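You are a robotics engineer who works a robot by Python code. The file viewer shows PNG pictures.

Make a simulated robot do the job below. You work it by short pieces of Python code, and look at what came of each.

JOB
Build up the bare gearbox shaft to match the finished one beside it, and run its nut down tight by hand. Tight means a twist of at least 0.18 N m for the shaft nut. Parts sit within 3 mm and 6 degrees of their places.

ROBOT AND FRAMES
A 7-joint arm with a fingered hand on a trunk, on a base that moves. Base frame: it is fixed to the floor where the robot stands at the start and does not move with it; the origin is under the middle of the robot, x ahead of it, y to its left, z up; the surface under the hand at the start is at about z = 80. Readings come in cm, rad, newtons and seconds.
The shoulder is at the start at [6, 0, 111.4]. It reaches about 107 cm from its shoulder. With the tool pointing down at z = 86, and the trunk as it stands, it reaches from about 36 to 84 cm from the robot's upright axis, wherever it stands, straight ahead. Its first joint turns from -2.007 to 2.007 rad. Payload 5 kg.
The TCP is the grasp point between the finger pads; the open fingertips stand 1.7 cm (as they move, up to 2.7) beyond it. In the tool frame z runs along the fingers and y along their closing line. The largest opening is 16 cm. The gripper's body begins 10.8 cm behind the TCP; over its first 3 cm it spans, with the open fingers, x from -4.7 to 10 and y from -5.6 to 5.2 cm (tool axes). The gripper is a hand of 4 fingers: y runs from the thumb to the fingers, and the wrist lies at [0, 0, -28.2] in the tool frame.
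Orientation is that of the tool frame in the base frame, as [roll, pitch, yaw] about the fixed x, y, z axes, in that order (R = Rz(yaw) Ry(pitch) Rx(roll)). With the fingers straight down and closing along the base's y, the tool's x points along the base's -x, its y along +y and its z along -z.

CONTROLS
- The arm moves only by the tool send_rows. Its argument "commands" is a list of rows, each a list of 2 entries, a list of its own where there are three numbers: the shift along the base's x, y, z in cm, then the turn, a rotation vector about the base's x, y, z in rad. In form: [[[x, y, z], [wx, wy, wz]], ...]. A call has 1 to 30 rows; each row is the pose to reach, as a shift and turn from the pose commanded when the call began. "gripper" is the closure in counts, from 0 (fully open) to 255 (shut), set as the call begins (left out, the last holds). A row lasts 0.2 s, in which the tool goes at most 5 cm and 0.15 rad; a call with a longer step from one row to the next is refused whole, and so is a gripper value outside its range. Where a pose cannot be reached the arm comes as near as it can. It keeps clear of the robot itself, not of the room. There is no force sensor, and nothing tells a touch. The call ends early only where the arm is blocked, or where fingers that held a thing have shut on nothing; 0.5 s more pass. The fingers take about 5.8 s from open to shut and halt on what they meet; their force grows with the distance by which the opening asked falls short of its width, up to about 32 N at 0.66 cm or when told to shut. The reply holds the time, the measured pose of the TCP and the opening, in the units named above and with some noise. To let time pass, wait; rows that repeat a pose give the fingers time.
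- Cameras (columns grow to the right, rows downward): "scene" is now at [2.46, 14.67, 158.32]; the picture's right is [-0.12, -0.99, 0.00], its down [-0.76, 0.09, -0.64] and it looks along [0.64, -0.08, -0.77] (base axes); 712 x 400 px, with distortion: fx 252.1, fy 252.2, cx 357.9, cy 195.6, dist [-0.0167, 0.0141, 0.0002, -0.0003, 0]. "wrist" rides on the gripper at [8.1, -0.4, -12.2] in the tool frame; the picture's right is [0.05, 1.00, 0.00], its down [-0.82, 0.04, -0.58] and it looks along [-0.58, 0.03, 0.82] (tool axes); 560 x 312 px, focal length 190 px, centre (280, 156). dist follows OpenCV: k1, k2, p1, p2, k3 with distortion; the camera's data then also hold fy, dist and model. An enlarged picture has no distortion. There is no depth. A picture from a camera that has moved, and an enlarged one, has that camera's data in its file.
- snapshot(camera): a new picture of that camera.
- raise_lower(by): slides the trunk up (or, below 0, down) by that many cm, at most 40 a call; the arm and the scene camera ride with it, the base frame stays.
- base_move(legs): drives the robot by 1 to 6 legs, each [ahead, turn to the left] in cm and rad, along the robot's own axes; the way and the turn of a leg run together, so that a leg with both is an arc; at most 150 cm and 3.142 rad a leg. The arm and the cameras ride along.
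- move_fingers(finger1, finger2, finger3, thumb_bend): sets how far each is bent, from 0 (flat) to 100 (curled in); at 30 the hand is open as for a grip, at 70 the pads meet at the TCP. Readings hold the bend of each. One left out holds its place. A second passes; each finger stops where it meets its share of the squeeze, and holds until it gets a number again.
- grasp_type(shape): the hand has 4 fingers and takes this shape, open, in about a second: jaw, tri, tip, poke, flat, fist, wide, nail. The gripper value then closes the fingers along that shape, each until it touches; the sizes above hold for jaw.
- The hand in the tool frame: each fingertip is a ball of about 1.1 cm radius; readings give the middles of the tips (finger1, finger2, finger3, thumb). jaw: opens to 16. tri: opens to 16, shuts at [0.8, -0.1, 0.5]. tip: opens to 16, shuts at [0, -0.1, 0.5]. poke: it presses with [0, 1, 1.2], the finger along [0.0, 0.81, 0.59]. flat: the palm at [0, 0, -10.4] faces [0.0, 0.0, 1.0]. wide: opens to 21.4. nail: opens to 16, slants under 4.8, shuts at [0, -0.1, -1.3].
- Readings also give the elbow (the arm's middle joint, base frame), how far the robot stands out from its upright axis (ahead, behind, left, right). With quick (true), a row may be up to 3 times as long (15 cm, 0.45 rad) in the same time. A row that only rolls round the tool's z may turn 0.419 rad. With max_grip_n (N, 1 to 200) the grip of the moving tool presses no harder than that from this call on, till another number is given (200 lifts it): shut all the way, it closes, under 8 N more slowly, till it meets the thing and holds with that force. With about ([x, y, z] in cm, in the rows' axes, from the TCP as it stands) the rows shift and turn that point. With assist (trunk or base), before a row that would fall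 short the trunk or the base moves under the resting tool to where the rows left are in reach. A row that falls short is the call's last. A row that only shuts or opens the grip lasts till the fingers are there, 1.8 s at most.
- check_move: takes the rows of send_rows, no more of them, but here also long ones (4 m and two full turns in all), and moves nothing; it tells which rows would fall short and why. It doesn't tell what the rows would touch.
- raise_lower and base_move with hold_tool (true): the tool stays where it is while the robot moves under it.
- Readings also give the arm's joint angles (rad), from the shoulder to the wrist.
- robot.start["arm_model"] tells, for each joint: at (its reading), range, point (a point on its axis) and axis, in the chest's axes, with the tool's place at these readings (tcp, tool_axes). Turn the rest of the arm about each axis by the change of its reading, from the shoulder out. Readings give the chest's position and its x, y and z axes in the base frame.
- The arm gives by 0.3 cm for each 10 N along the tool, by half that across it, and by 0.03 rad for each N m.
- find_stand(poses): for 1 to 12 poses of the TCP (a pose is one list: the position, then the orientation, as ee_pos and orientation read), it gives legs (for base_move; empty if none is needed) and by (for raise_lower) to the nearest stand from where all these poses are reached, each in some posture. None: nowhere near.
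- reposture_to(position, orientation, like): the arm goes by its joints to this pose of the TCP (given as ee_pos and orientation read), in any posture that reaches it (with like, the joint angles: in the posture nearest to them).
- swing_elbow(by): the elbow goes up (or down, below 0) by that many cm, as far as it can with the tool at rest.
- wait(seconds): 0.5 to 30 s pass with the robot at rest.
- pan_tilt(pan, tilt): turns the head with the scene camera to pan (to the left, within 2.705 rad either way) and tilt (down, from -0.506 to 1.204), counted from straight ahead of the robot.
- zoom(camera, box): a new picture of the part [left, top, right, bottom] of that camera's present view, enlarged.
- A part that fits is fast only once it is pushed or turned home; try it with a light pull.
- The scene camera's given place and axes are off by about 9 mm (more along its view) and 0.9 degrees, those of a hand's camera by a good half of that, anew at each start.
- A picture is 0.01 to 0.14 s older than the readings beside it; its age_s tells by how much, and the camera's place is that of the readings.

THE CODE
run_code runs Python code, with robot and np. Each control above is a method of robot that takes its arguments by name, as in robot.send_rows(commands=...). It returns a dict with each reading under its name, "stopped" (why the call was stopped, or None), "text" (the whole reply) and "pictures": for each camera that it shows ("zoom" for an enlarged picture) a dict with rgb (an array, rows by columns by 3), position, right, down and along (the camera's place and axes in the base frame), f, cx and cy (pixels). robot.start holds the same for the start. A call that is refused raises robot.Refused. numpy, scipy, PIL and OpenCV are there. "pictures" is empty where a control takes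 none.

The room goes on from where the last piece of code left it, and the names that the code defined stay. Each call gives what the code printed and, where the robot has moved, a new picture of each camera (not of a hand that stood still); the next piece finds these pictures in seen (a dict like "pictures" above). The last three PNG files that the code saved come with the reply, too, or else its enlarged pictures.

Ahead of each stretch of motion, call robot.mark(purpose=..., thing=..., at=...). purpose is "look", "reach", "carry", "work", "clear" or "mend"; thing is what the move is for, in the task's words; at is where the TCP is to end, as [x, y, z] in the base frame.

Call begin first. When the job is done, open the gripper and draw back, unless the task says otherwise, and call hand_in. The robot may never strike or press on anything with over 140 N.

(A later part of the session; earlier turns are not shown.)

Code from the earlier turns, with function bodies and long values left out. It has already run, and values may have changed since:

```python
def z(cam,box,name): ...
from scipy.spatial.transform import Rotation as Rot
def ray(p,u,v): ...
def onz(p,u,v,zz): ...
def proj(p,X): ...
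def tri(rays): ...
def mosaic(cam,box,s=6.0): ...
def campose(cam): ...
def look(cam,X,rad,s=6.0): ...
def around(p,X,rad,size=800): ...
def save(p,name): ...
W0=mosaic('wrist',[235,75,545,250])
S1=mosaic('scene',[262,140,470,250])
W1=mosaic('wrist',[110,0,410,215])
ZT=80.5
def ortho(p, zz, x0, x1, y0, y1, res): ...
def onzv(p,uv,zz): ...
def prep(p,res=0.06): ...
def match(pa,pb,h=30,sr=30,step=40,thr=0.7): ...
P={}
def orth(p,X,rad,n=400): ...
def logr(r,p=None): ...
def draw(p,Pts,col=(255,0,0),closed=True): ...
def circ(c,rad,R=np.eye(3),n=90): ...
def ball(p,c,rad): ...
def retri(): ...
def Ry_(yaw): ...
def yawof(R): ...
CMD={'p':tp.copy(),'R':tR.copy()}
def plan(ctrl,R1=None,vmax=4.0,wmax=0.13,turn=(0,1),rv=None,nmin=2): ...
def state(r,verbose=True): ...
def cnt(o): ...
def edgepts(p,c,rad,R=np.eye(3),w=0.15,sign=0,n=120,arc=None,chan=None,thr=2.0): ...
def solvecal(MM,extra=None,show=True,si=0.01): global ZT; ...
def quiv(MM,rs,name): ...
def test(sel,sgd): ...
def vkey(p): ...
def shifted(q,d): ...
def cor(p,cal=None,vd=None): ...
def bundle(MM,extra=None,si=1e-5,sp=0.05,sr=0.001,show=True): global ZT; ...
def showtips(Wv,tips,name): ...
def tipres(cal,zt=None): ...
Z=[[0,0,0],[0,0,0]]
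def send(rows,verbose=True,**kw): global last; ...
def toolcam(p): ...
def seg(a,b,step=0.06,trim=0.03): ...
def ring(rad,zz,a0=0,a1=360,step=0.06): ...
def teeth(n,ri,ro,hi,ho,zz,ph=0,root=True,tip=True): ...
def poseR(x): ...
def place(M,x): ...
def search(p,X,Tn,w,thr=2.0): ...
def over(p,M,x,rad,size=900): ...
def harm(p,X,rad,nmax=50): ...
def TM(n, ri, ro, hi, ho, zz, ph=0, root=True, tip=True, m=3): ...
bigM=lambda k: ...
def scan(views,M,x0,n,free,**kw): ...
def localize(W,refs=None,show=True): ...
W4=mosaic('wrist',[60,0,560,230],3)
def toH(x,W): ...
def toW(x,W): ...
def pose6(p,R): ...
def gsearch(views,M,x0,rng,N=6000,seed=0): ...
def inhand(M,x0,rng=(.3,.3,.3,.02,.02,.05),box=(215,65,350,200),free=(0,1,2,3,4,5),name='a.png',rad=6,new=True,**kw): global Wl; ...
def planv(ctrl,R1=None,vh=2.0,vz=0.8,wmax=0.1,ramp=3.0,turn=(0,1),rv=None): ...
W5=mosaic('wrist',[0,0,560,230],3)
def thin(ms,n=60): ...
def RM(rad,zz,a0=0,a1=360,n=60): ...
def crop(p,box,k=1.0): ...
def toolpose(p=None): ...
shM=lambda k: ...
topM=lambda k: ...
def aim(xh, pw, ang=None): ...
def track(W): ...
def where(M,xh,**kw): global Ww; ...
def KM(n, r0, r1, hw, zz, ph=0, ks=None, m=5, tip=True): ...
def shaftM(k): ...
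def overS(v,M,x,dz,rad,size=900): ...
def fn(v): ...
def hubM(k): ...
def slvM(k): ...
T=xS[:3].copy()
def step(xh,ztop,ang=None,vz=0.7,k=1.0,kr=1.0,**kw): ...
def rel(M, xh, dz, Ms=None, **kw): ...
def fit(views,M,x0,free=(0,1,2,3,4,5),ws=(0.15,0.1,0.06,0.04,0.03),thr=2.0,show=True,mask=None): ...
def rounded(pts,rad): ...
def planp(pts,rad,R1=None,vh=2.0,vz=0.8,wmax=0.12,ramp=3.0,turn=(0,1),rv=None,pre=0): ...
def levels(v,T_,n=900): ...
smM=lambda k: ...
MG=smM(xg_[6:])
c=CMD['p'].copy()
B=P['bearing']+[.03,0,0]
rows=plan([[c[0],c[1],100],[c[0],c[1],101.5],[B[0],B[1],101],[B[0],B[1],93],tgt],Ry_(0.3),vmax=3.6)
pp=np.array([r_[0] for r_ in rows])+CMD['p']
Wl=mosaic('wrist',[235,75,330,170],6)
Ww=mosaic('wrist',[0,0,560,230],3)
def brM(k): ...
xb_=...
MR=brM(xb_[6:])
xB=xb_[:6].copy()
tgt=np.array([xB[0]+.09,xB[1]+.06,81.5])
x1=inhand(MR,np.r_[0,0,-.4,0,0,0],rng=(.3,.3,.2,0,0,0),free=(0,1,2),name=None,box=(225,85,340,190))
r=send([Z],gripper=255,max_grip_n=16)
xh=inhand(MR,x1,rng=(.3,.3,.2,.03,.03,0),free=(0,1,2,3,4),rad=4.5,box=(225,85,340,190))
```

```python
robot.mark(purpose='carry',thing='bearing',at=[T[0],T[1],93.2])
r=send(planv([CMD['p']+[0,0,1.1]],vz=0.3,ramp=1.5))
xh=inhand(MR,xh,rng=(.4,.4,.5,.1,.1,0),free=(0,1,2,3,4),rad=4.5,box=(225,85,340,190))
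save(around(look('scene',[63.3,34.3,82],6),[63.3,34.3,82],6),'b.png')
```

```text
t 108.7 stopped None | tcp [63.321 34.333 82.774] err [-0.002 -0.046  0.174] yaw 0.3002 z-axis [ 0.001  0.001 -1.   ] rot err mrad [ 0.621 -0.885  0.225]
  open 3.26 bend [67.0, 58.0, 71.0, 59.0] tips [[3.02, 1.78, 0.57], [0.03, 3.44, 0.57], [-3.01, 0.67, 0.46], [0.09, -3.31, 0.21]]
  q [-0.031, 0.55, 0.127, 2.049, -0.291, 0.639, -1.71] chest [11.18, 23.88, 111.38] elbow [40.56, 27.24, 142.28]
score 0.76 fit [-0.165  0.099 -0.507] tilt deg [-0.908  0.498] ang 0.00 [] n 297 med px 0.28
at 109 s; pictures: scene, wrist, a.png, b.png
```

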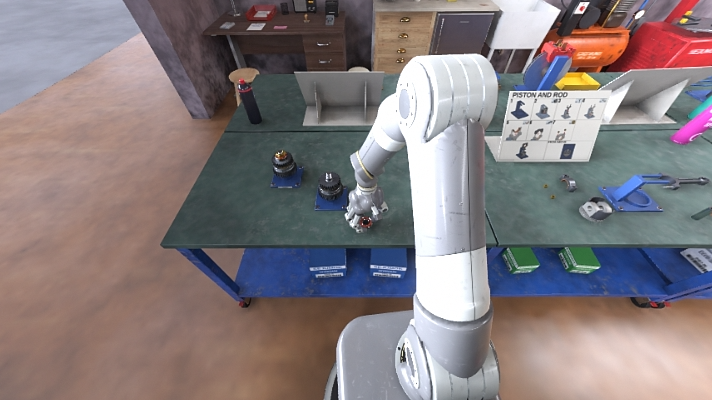

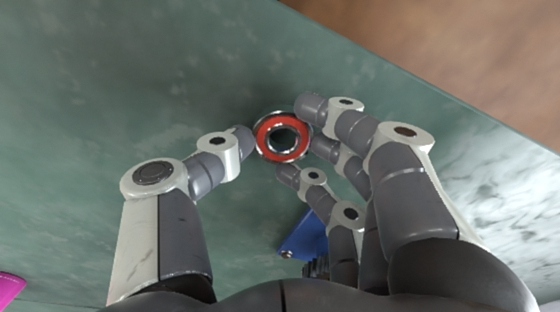

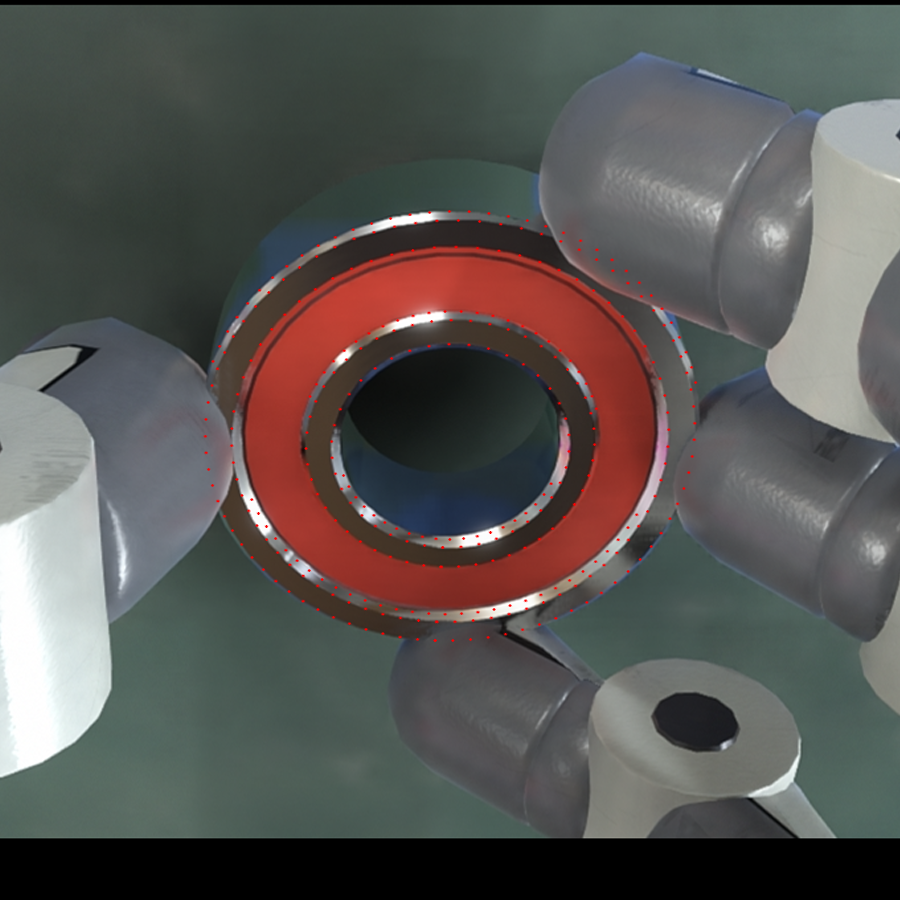

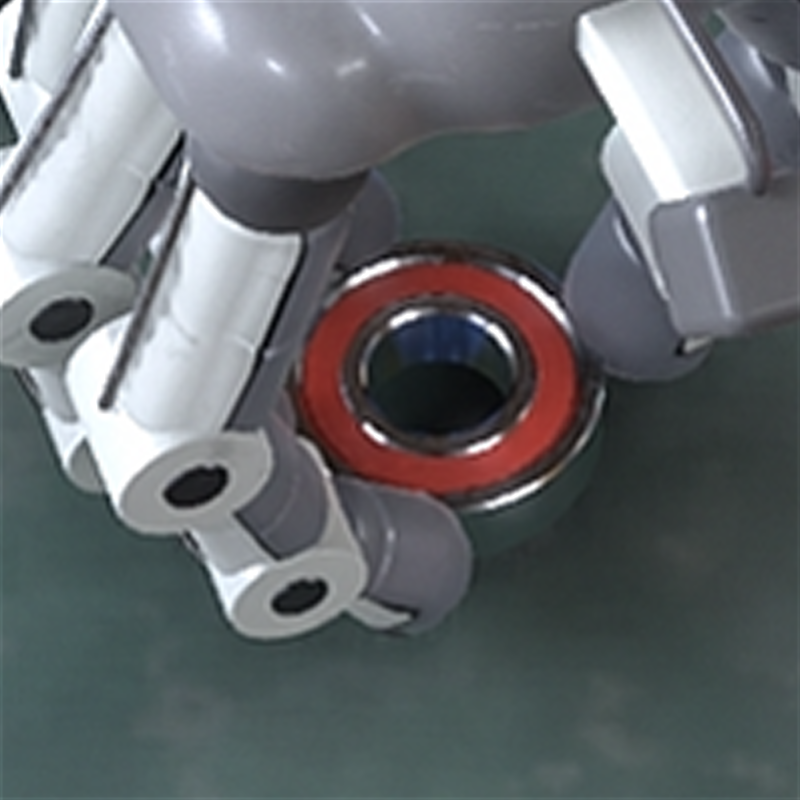

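```python
c=CMD['p'].copy()
p1,R1=aim(xh,[T[0],T[1],T[2]+1.4+0.6]);p1=p1-np.array([0.02,-.02,.17]);R1=Rot.from_rotvec([.002,0,0]).as_matrix()@R1
rows=planv([[c[0],c[1],90],[c[0]+4,c[1]+4,98.2],p1],R1,vh=1.6,vz=0.7,turn=(.2,.9),ramp=3);pp=np.array([r_[0] for r_ in rows])+c;d=np.linalg.norm(pp[:,:2]-T[:2],axis=1);print(len(rows),np.c_[d,pp[:,2]][::2].T,np.abs(np.diff(pp,axis=0)).max(0))
assert all(pp[d<11.6,2]>89) and all(pp[d<9.2,2]>93.5) and all(pp[d<5.2,2]>96.5)
r=send(rows)
kwB=dict(rng=(.3,.3,.3,.06,.06,0),free=(0,1,2,3,4),rad=5)
xh,xw,e,er=where(MR,xh,**kwB)
```

```text
30 [[18.604 18.567 18.403 18.103 17.662 17.064 16.291 15.312 14.086 12.552 10.63   8.24   5.384  2.257  0.212]
 [82.715 83.638 85.021 86.4   87.771 89.131 90.474 91.79  93.067 94.277 95.375 96.278 96.862 97.03  96.918]] [1.149 1.084 0.692]
t 115.2 stopped None | tcp [76.874 47.293 97.178] err [ 0.043 -0.016  0.284] yaw 0.3009 z-axis [ 0.008  0.017 -1.   ] rot err mrad [-2.22  -4.249  0.808]
  open 3.21 bend [67.0, 58.0, 71.0, 59.0] tips [[3.03, 1.62, 0.51], [0.03, 3.44, 0.57], [-3.01, 0.67, 0.46], [-0.05, -3.45, 0.37]]
  q [-0.188, 0.661, 0.15, 1.388, -0.445, 1.278, -1.803] chest [11.25, 23.92, 111.49] elbow [43.01, 31.91, 139.67]
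score 0.73 fit [-0.157  0.056 -0.529] tilt deg [-0.469  1.114] ang 0.00 [] n 294 med px 0.34
loc [-0.047 -0.063  0.014] [-1.051  1.321 -0.33 ] n 1175 med 0.005
part-shaft [-0.017 -0.113] z-top 2.093 tilt deg [0.164 0.551] ang 17.22
true-cmd [-0.019 -0.094  0.286] [-3.27  -2.927  0.482]
at 115 s; pictures: scene, wrist, a.png
```

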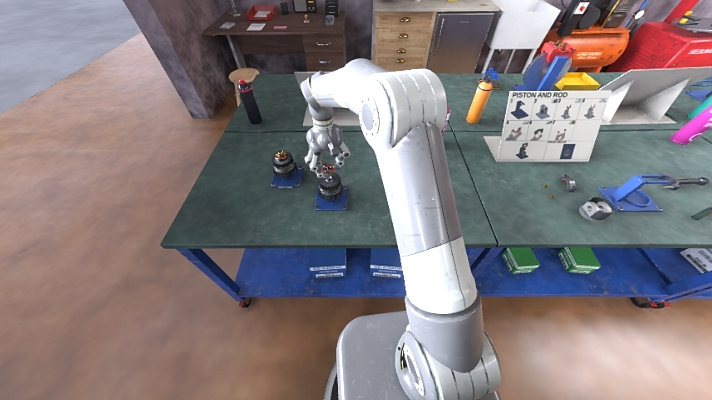

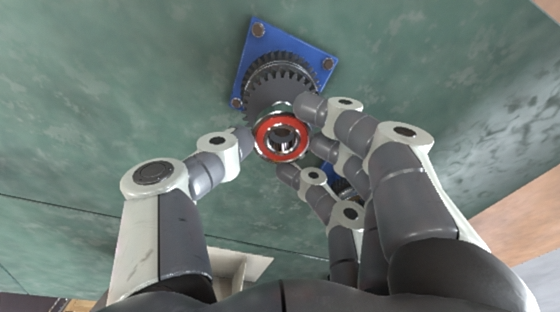

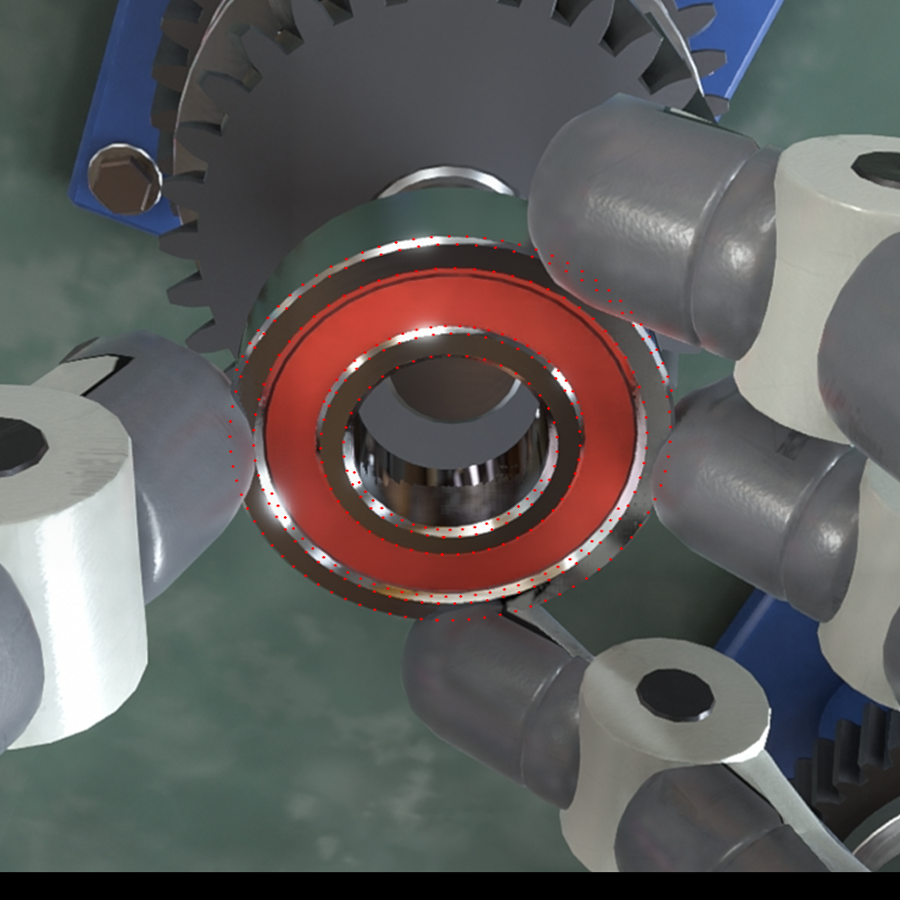

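```python
xa=xh.copy();xa[3:5]=np.radians([-0.6,0.8])
r=step(xa,-1.8-0.3,None,vz=0.45,kr=0.5)
BX=(225,90,340,195)
xh,xw,e,er=rel(MR,xh,-1,**kwB)
```

```text
move [ 0.015  0.114 -4.192] [-3.94  -5.155 -0.235]
t 117.8 stopped None | tcp [76.771 47.324 93.396] err [-0.075 -0.099  0.694] yaw 0.2992 z-axis [ 0.011  0.011 -1.   ] rot err mrad [-4.535 -2.504 -0.707]
  open 3.21 bend [67.0, 59.0, 71.0, 59.0] tips [[3.03, 1.62, 0.51], [0.03, 3.44, 0.57], [-2.95, 0.86, 0.59], [-0.05, -3.45, 0.37]]
  q [-0.192, 0.709, 0.15, 1.414, -0.431, 1.19, -1.759] chest [11.11, 23.88, 111.58] elbow [44.25, 32.47, 138.32]
score 0.49 fit [-0.003  0.023 -0.856] tilt deg [-2.312  0.338] ang 0.00 [] n 231 med px 0.75
loc [ 0.096 -0.009 -0.032] [2.29  2.758 0.102] n 1009 med 0.006
part-shaft [0.165 0.033] z-top -2.062 tilt deg [-1.535 -0.848] ang 17.13
true-cmd [-0.013 -0.079  0.649] [-2.246  0.255 -0.601]
fit [76.661 47.335 94.557] tilt deg [0. 0.] ang 27.95 [] n 79 med px 0.31
shaft seen off by [-0.004 -0.009  0.   ] => part-shaft [ 0.169  0.042 -2.062]
at 118 s; pictures: scene, wrist, a.png
```

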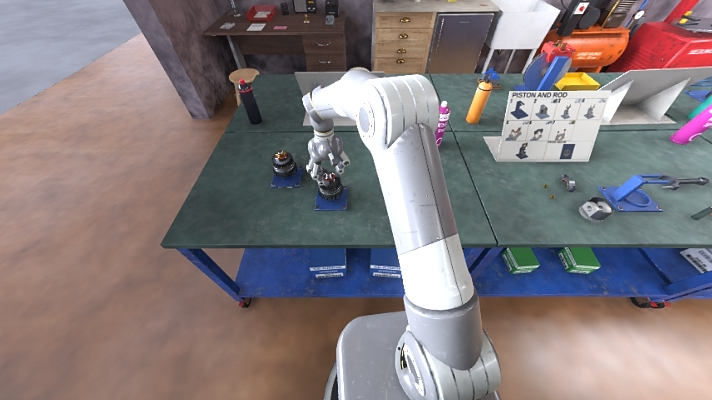

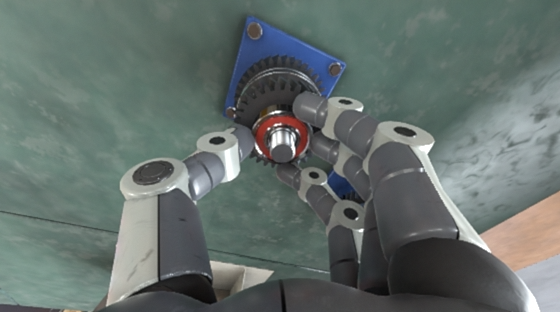

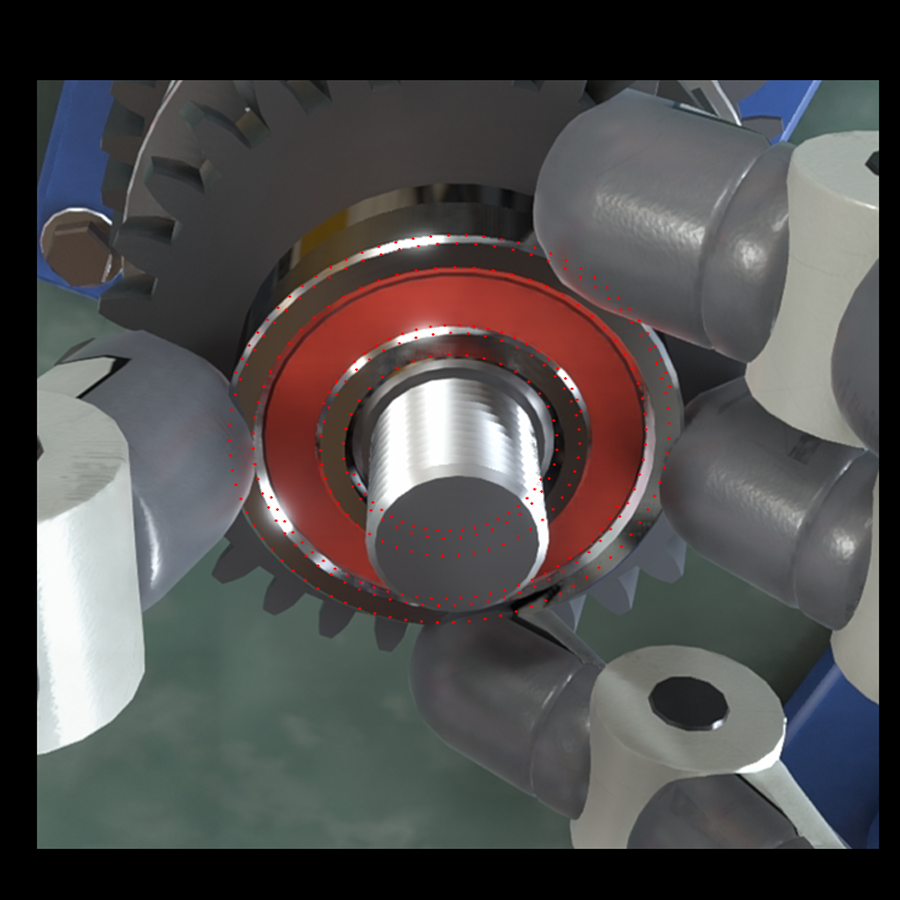

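```python
q=cor(Wl)
def notshaft(p,X):
    o=p['position'];d=X-o;t=(T[2]-o[2])/d[:,2];A=o+d*t[:,None]
    a=A[:,:2]-T[:2];b=X[:,:2]-T[:2];u=np.clip(-(a*(b-a)).sum(1)/((b-a)**2).sum(1),0,1);return np.linalg.norm(a+(b-a)*u[:,None],axis=1)>0.95
x0=np.r_[T[:2],T[2]-1.8,0,0,.3];vis=notshaft(q,place(MR,x0)[0])
x,s=gsearch([q],MR[vis],x0,(.04,.04,.3,0,0,0),N=2000);x=fit([q],MR[vis],x,(0,1,2),ws=(.04,.03,.02),thr=1.2);print(s,x[:3]-T)
save(over(q,MR[vis],x,3.5),'a.png')
Sx=look('scene',T-[0,0,4],9);save(levels(Sx,T),'b.png')
```

```text
fit [76.69  47.363 92.774] tilt deg [0. 0.] ang 17.19 [] n 230 med px 0.51
0.6468659422517009 [ 0.024  0.019 -1.782]
at 118 s; pictures: a.png, b.png
```

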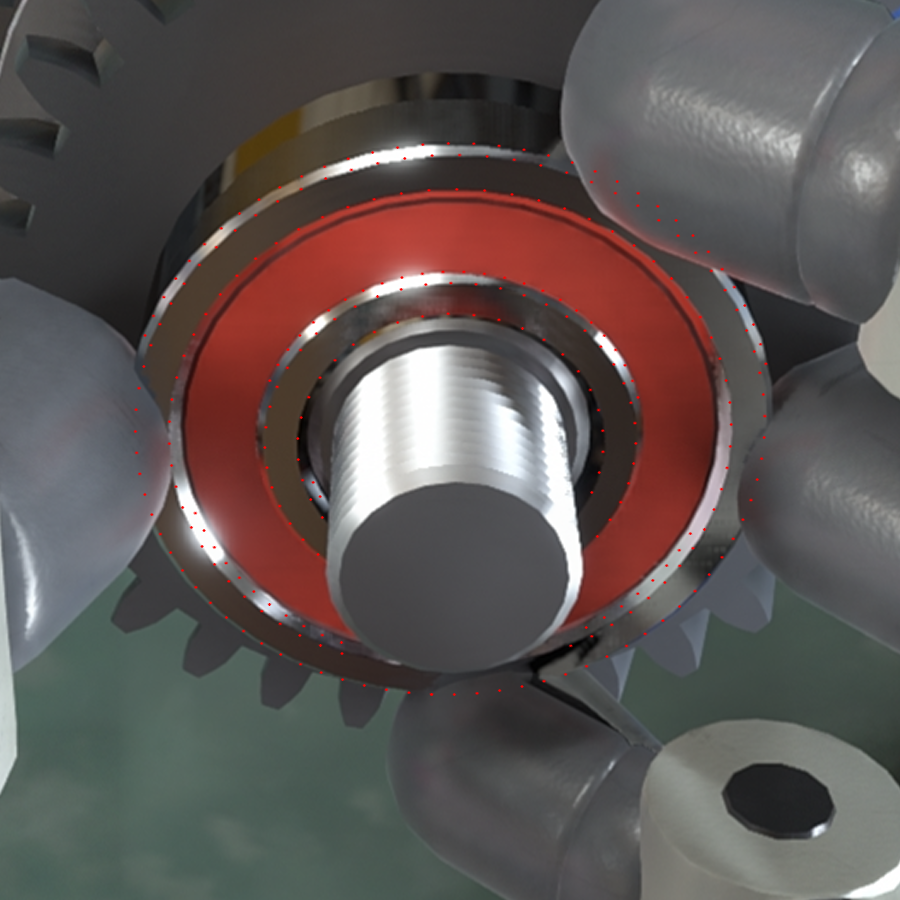

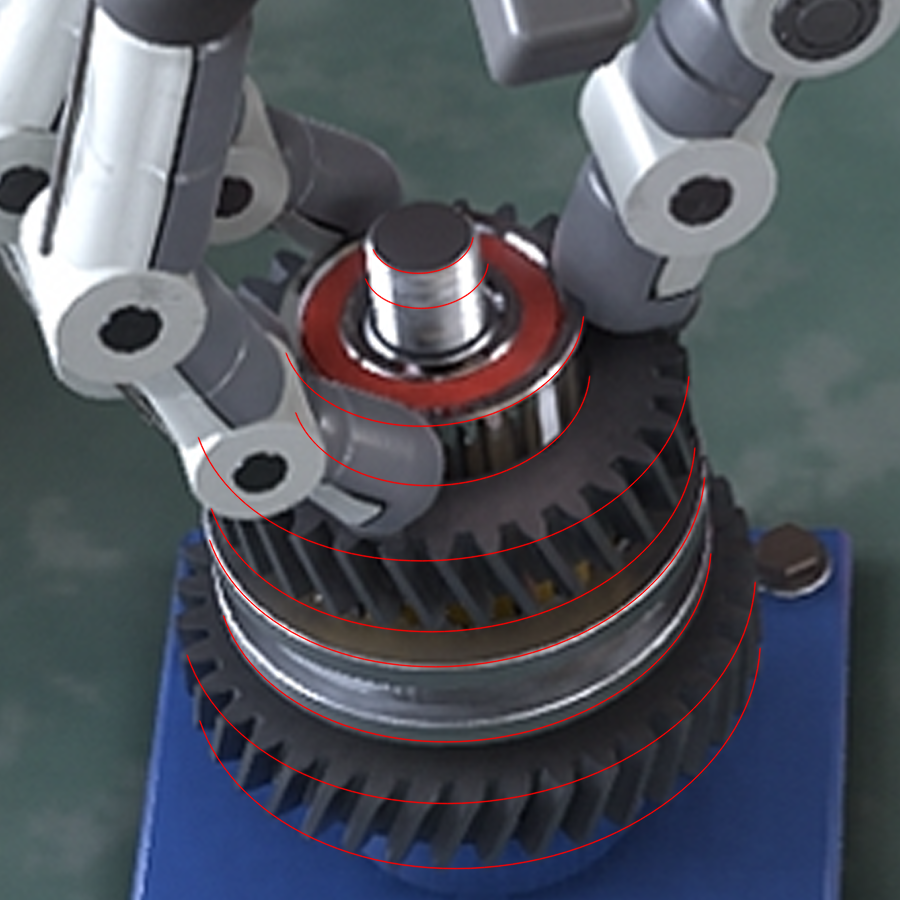

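```python
def HX(af,zz,m=10,ks=range(6)):
    o=[]
    for k in ks:
        a=np.radians(30+60*k);n=np.array([np.cos(a),np.sin(a),0]);t=np.array([-n[1],n[0],0])
        o+=[np.r_[n*af+t*u*af*np.tan(np.pi/6)+[0,0,zz],t] for u in np.linspace(-.85,.85,m)]
    return np.array(o)
nutM=lambda k:np.vstack([HX(k[0],0),HX(k[0]+k[2],-k[2]),RM(k[1],0,n=50)])
vv=[cor(v) for v in (W0,W1,W4,S1)]
xn_=fit(vv,nutM,np.r_[P['nut'][:2]+[.04,.02],ZT+1.2,0,0,np.radians(24),1.4,1.0,.1],(0,1,2,5,6,7,8),ws=(.06,.05,.04,.03),thr=1.2);MN=nutM(xn_[6:]);xN=xn_[:6].copy()
save(np.hstack([over(v,MN,xN,2.8,500) for v in vv[:3]]),'b.png')
assert np.linalg.norm(xN[:3]-P['nut'])<.25
c=CMD['p'].copy()
robot.mark(purpose='clear',thing='bearing',at=[c[0],c[1],97.5])
r=robot.grasp_type(shape='tip');state(r)
tgt=[xN[0]+.08,xN[1]+.06,84.0]
rows=plan([[c[0],c[1],100],[c[0]-1,c[1]-2,102],[xN[0]+2,xN[1]+5,99],[xN[0],xN[1],91],tgt],Ry_(xN[5]),vmax=3.4)
pp=np.array([r_[0] for r_ in rows])+CMD['p'];print(len(rows),pp[:8]);assert all(p[2]>96.8 for p in pp if 3<np.linalg.norm(p[:2]-T[:2])<14)
robot.mark(purpose='reach',thing='shaft nut',at=[xN[0],xN[1],81.8])
r=send(rows,gripper=cnt(4.1))
Wq=mosaic('wrist',[270,120,290,140],6)
xh,xw,e,er=where(MN,toH(xN,Wq),rng=(.3,.3,.2,.0,.0,.03),free=(0,1,2,5),rad=4,box=(235,80,330,180));print(xw)
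```

```text
fit [60.52  10.142 81.291] tilt deg [0. 0.] ang 23.26 [1.42  0.999 0.092] n 591 med px 0.30
t 118.7 stopped None | tcp [76.757 47.429 92.915] err [-0.089  0.006  0.214] yaw 0.3014 z-axis [ 0.007  0.018 -1.   ] rot err mrad [1.948 1.405 1.479]
  open 15.93 bend [11.0, 31.0, 10.0, 31.0] tips [[2.94, 11.42, -0.55], [0.05, 8.92, 0.66], [-3.02, 11.48, -0.66], [0.02, -8.94, 0.64]]
  q [-0.188, 0.712, 0.154, 1.415, -0.426, 1.182, -1.759] chest [11.15, 23.88, 111.55] elbow [44.54, 32.06, 138.14]
18 [[76.844 47.417 93.265]
 [76.768 47.255 94.945]
 [76.178 45.955 97.311]
 [74.921 43.146 98.648]
 [73.561 40.082 99.08 ]
 [72.193 36.988 99.091]
 [70.833 33.9   98.839]
 [69.484 30.83  98.387]]
t 122.7 stopped None | tcp [60.609 10.292 84.073] err [0.009 0.09  0.073] yaw 0.4013 z-axis [ 0.001  0.002 -1.   ] rot err mrad [ 2.379 -1.157 -4.692]
  open 4.15 bend [1.0, 60.0, 1.0, 60.0] tips [[2.98, 12.53, -1.52], [-0.08, 3.17, 0.65], [-2.96, 12.51, -1.46], [-0.07, -3.34, 0.45]]
  q [0.429, 0.49, 0.045, 2.103, -0.197, 0.635, -2.417] chest [11.28, 23.82, 111.49] elbow [37.64, 17.04, 143.88]
score 0.75 fit [-0.1    0.008 -2.968] tilt deg [-0.099  0.115] ang 0.31 [] n 160 med px 0.27
loc [ 0.016 -0.144  0.133] [0.811 0.167 0.544] n 184 med 0.008
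part-shaft [-16.138 -37.205] z-top -13.317 tilt deg [0.046 0.01 ] ang 23.33
true-cmd [ 0.021 -0.04   0.208] [ 3.19  -0.988 -4.149]
[60.528 10.139 81.24   0.001  0.     0.407]
at 123 s; pictures: scene, wrist, b.png, a.png
```

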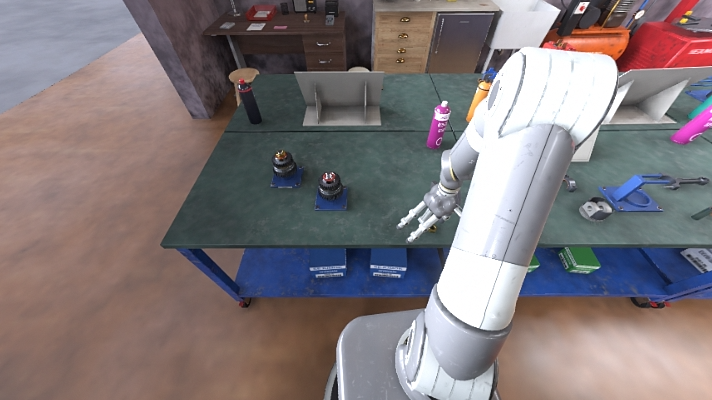

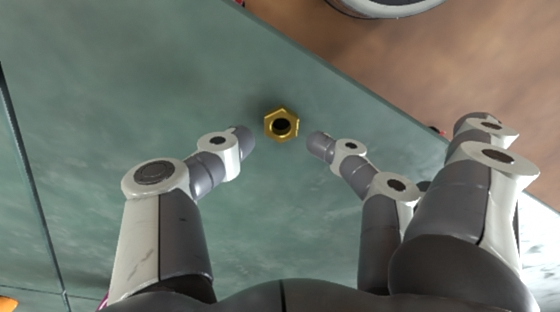

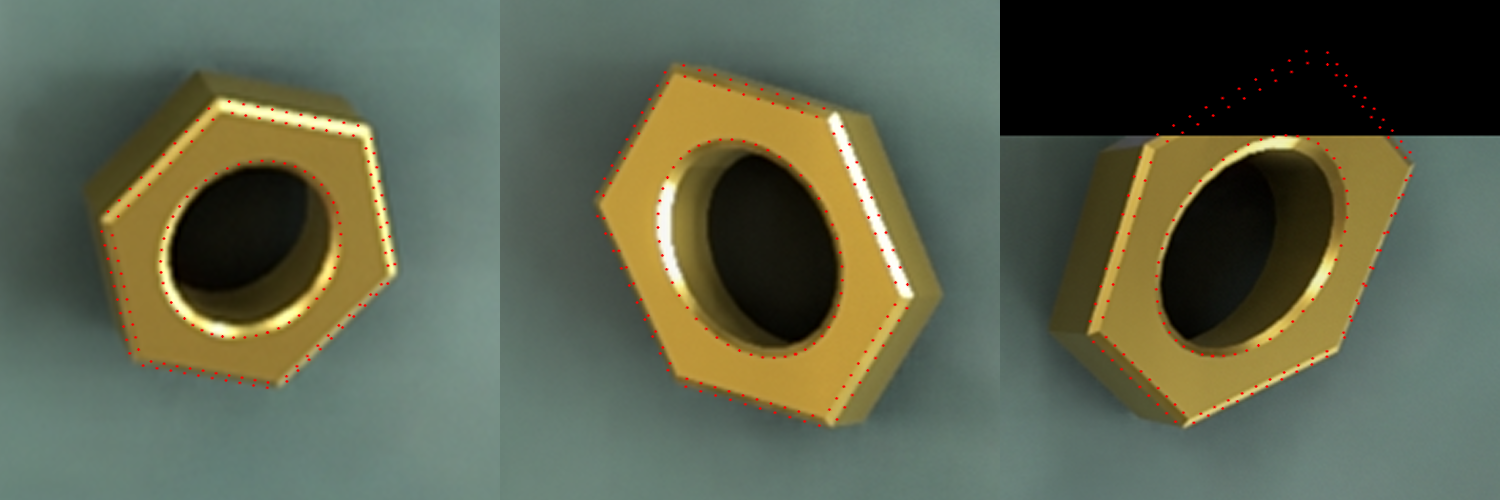

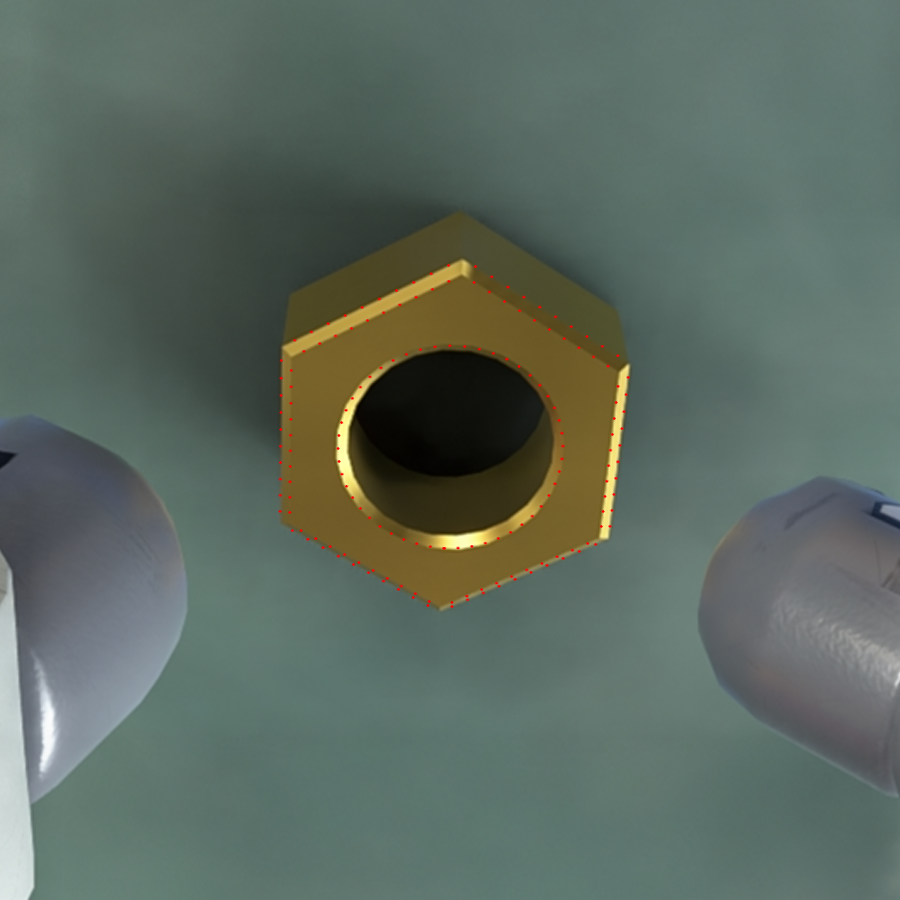

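```python
xx=fit([cor(Wl)],nutM,np.r_[xw[:2]-[.012,.005],ZT+1.3,0,0,xw[5],xn_[6:]],(0,1,5,6,7,8),ws=(.04,.03,.02),thr=1.2);MN=nutM(xx[6:]);kN=xx[6:]
tgt=np.array([xx[0]+.0,xx[1]+.03,81.58])
r=send(plan([tgt],vmax=0.9))
r=send([Z],gripper=255,max_grip_n=8)
kwN=dict(rng=(.3,.3,.3,.1,.1,.06),rad=4,box=(235,90,330,180))
xh=inhand(MN,np.r_[0,0,-.6,0,0,0],**kwN)
```

```text
fit [60.512 10.13  81.271] tilt deg [0. 0.] ang 23.35 [1.419 1.005 0.085] n 160 med px 0.24
t 124.0 stopped None | tcp [60.572 10.095 81.78 ] err [ 0.06  -0.064  0.2  ] yaw 0.4013 z-axis [ 0.002 -0.001 -1.   ] rot err mrad [-0.607 -2.283 -4.689]
  open 4.13 bend [1.0, 60.0, 1.0, 60.0] tips [[2.98, 12.53, -1.52], [-0.08, 3.17, 0.65], [-2.96, 12.51, -1.46], [-0.07, -3.34, 0.45]]
  q [0.429, 0.538, 0.044, 2.105, -0.19, 0.574, -2.396] chest [11.26, 23.83, 111.49] elbow [39.22, 16.27, 142.81]
t 125.7 stopped None | tcp [60.495 10.018 81.822] err [-0.016 -0.142  0.242] yaw 0.4007 z-axis [ 0.005 -0.003 -1.   ] rot err mrad [-2.511 -4.847 -5.24 ]
  open 2.63 bend [12.0, 65.0, 11.0, 63.0] tips [[3.02, 11.25, -0.57], [0.02, 2.17, 0.59], [-2.99, 11.36, -0.48], [0.01, -2.5, 0.44]]
  q [0.428, 0.538, 0.042, 2.107, -0.19, 0.571, -2.393] chest [11.26, 23.82, 111.49] elbow [39.21, 16.69, 142.64]
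score 0.58 fit [-0.01  -0.16  -0.656] tilt deg [0.756 0.299] ang 0.14 [] n 132 med px 0.23
at 126 s; pictures: scene, wrist, a.png
```

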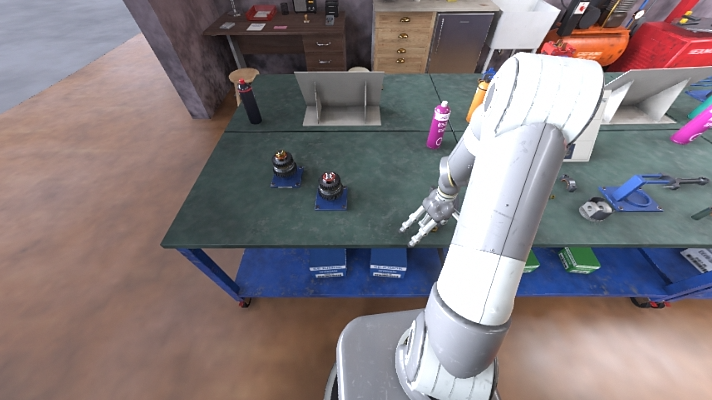

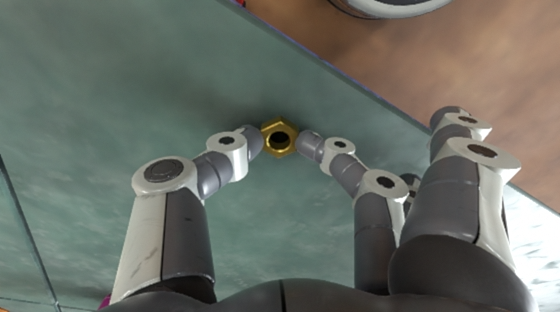

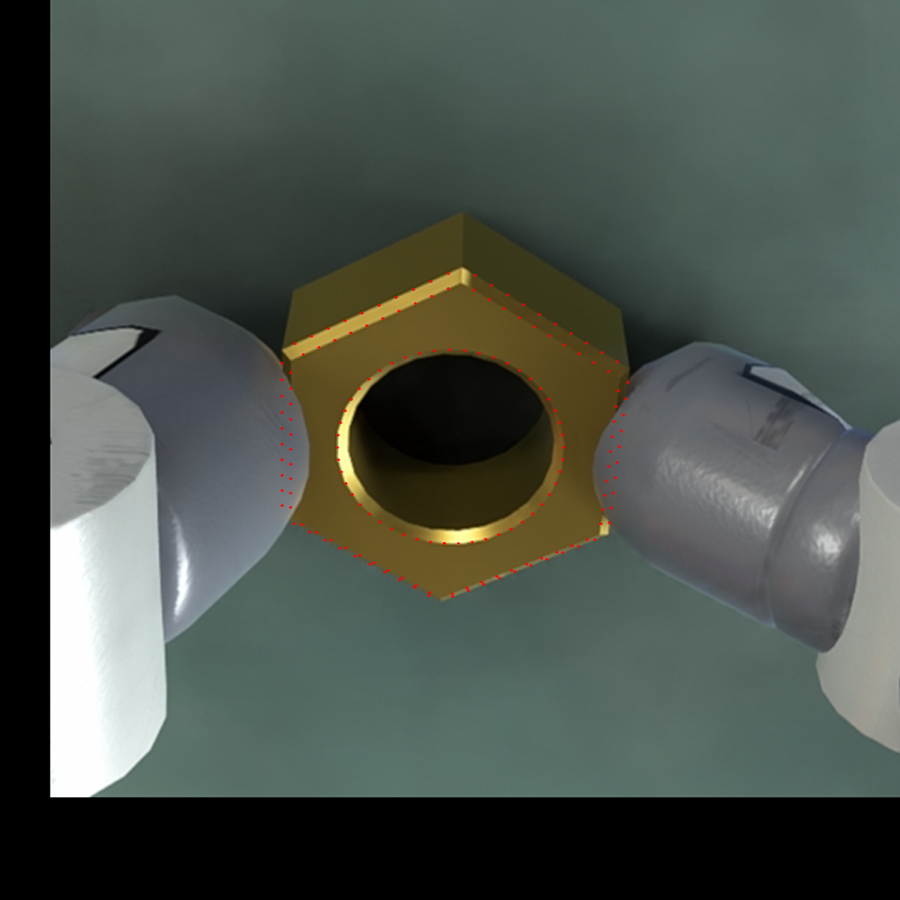

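```python
robot.mark(purpose='carry',thing='shaft nut',at=[T[0],T[1],96.5])
r=send(planv([CMD['p']+[0,0,1.1]],vz=0.3,ramp=1.5))
xh=inhand(MN,xh,**kwN)
```

```text
t 127.2 stopped None | tcp [60.394 10.12  82.851] err [-0.118 -0.04   0.171] yaw 0.4003 z-axis [ 0.004  0.002 -1.   ] rot err mrad [ 2.001 -3.785 -5.665]
  open 2.58 bend [27.0, 64.0, 25.0, 63.0] tips [[3.04, 9.52, 0.43], [0.02, 2.17, 0.59], [-2.96, 9.7, 0.38], [0.01, -2.5, 0.44]]
  q [0.433, 0.515, 0.047, 2.107, -0.195, 0.599, -2.403] chest [11.27, 23.82, 111.49] elbow [38.39, 16.78, 143.59]
score 0.59 fit [-0.007 -0.124 -0.683] tilt deg [0.764 0.281] ang 0.19 [] n 137 med px 0.26
at 127 s; pictures: scene, wrist, a.png
```

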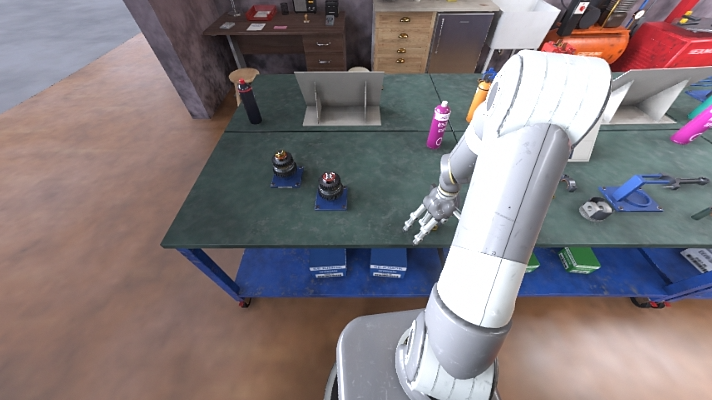

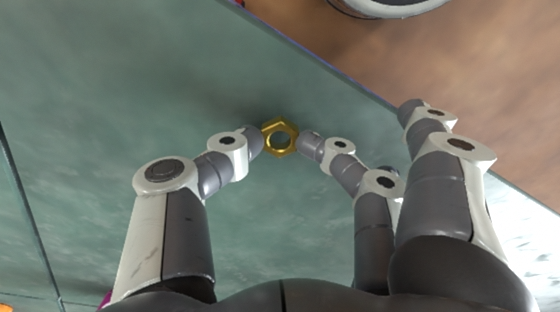

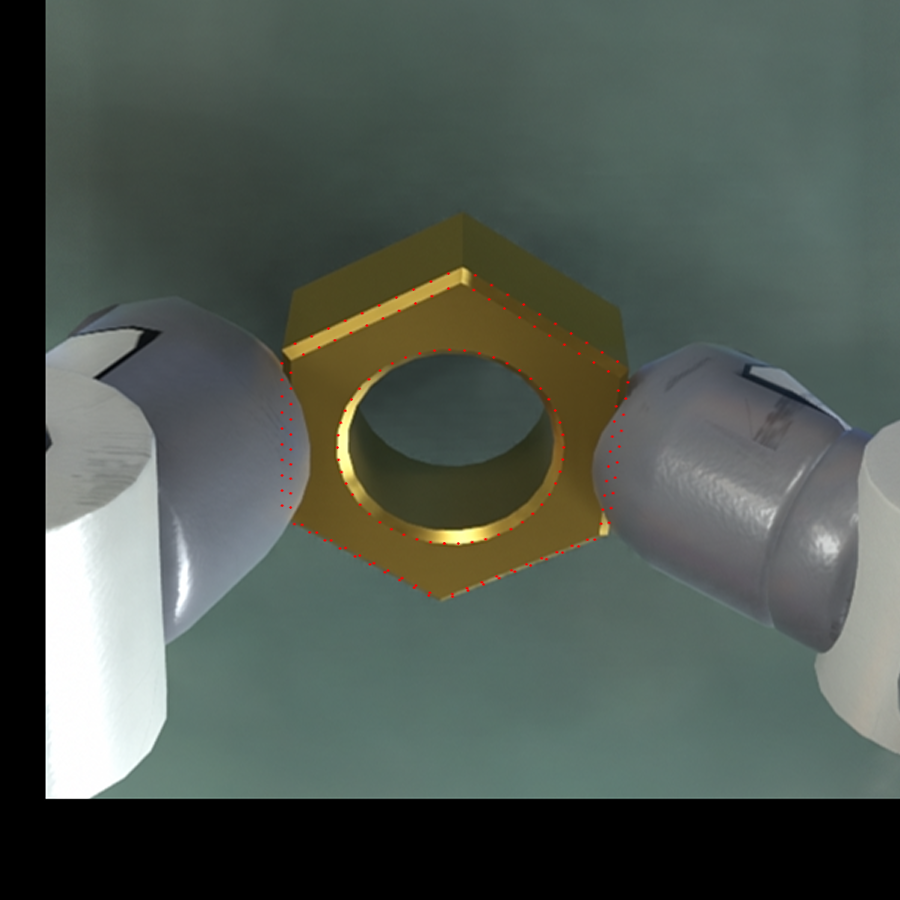

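```python
c=CMD['p'].copy();xa=xh.copy();xa[3:5]*=0.5
p1,R1=aim(xa,[T[0],T[1],T[2]+1.3+0.55],1.3);p1=p1-np.array([0.0,-.06,.24]);R1=Rot.from_rotvec([.002,0,0]).as_matrix()@R1
rows=planv([[c[0],c[1],87.5],[c[0]+8,c[1]+18,98.6],p1],R1,vh=2.0,vz=0.8,turn=(.1,.95),ramp=3);pp=np.array([r_[0] for r_ in rows])+c;d=np.linalg.norm(pp[:,:2]-T[:2],axis=1);print(len(rows),np.c_[d,pp[:,2]][::2].T,np.abs(np.diff(pp,axis=0)).max(0))
assert all(pp[d<19,2]>93.5) and all(pp[d<11,2]>96.5)
ck=robot.check_move(commands=rows)['text'];print(ck);assert 'every row' in ck
r=send(rows)
xh,xw,e,er=where(MN,xh,**kwN);print(r['text'])
```

```text
30 [[40.536 40.154 38.858 37.036 34.844 32.35  29.584 26.559 23.276 19.729 15.919 11.857  7.588  3.216  0.348]
 [82.826 83.984 85.657 87.252 88.77  90.212 91.573 92.842 94.003 95.033 95.899 96.555 96.947 97.021 96.877]] [0.848 2.021 0.847]
every row is in reach
fingertips at the last pose, as now bent (base frame): [[66.6, 47.2, 96.4], [74.5, 48.1, 96.3], [68.0, 53.0, 96.5], [79.1, 46.8, 96.6]]
t 133.5 stopped None | tcp [76.516 47.418 96.887] err [-0.028 -0.026  0.039] yaw 1.2944 z-axis [ 0.009  0.004 -1.   ] rot err mrad [ 1.811 -1.953 -2.298]
  open 2.57 bend [27.0, 64.0, 25.0, 63.0] tips [[3.04, 9.52, 0.43], [0.02, 2.17, 0.59], [-2.96, 9.7, 0.38], [0.01, -2.5, 0.44]]
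  q [-0.091, 0.675, 0.316, 1.391, -0.579, 1.295, -2.71] chest [11.31, 23.92, 111.39] elbow [43.79, 30.07, 139.26]
score 0.66 fit [ 0.024 -0.121 -0.734] tilt deg [ 0.716 -0.575] ang 0.22 [] n 139 med px 0.21
loc [ 0.05  -0.028  0.142] [ 0.614  1.026 -0.818] n 689 med 0.008
part-shaft [0.022 0.045] z-top 1.742 tilt deg [1.033 0.072] ang 74.35
true-cmd [ 0.016 -0.047  0.184] [ 2.423 -0.928 -3.118]
time: 133.5
ee_pos: [76.59, 47.57, 96.99]
orientation: [-3.134, 0.006, -1.848]
opening: 2.57
shape: tip
bend: [27.0, 64.0, 25.0, 63.0]
fingertips: [[3.04, 9.52, 0.43], [0.02, 2.17, 0.59], [-2.96, 9.7, 0.38], [0.01, -2.5, 0.44]]
joint angles: [-0.091, 0.675, 0.316, 1.391, -0.579, 1.295, -2.71]
elbow: [43.79, 30.07, 139.26]
joints allow a turn about the tool's z of: [6.283, -0.349]
trunk travel left (down, up): [-72.3, 26.7]
robot x, y, heading: [11.15, 23.51, 0.075]
stands out: [75.0, 30.2, 34.5, 34.5]
chest position: [11.31, 23.92, 111.39]
chest axes: [[0.9971, 0.076, -0.0002], [-0.076, 0.9971, -0.0002], [0.0002, 0.0002, 1.0]]
head pan, tilt: [-0.117, 0.874]
at 134 s; pictures: scene, wrist, a.png
```

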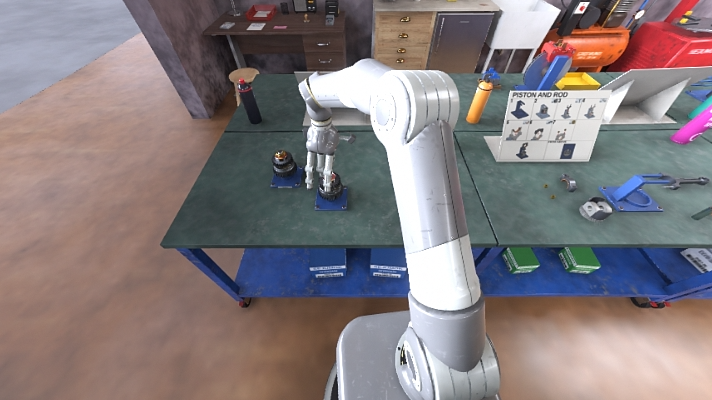

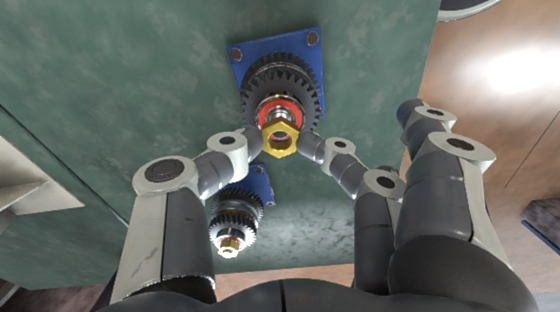

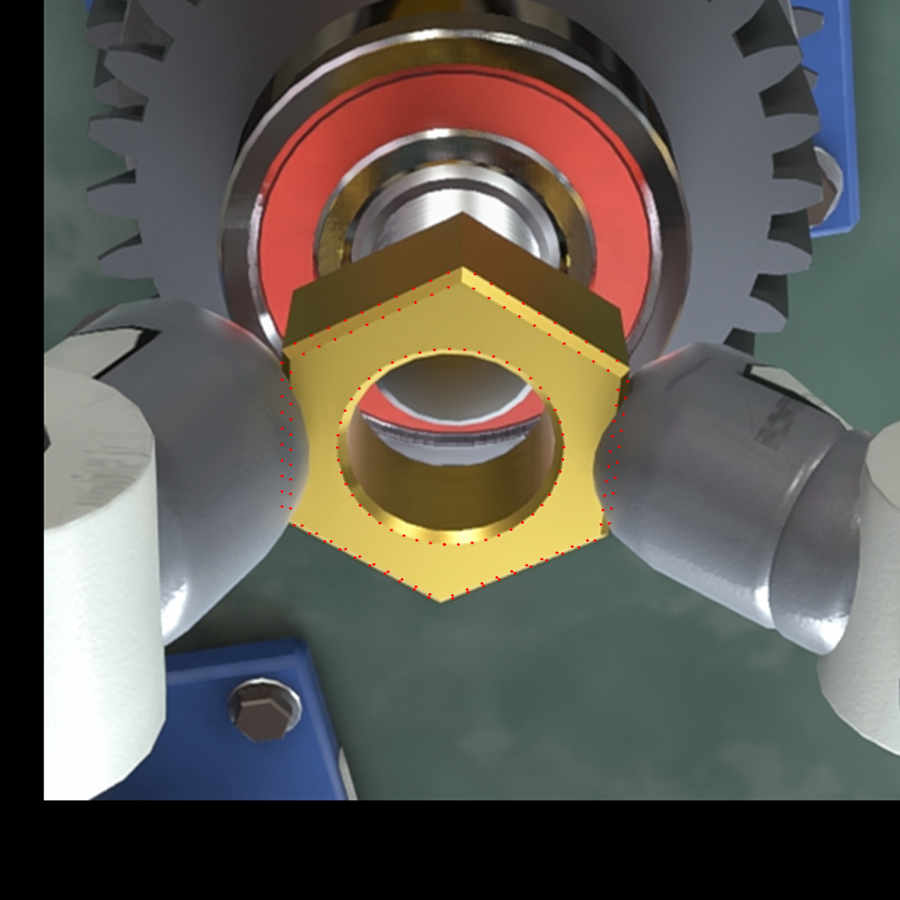

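```python
WN0=Ww
c=CMD['p'].copy();d=np.array([-0.02,-0.045,0])
rows=planp([c+d+[0,0,-.15],c+d+[0,0,-.88]],[.05],vh=.1,vz=.2,ramp=1.5,rv=[-.009,0,0],turn=(0,.4))
r=send(rows)
xh,xw,e,er=where(MN,xh,**kwN)
```

```text
t 134.8 stopped None | tcp [76.457 47.441 96.165] err [-0.066  0.043  0.196] yaw 1.2944 z-axis [ 0.009 -0.004 -1.   ] rot err mrad [ 2.924 -2.034 -2.355]
  open 2.57 bend [27.0, 64.0, 25.0, 63.0] tips [[3.04, 9.52, 0.43], [0.02, 2.17, 0.59], [-2.96, 9.7, 0.38], [0.01, -2.5, 0.44]]
  q [-0.096, 0.684, 0.312, 1.398, -0.585, 1.279, -2.697] chest [11.3, 23.92, 111.39] elbow [44.17, 29.99, 138.94]
score 0.68 fit [ 0.025 -0.121 -0.737] tilt deg [ 0.746 -0.536] ang 0.27 [] n 142 med px 0.23
loc [ 0.041 -0.082  0.06 ] [ 0.457  0.891 -0.629] n 676 med 0.007
part-shaft [-0.046  0.009] z-top 0.934 tilt deg [0.542 0.1  ] ang 74.40
true-cmd [-0.032 -0.034  0.258] [ 3.38  -1.143 -2.986]
at 135 s; pictures: scene, wrist, a.png
```

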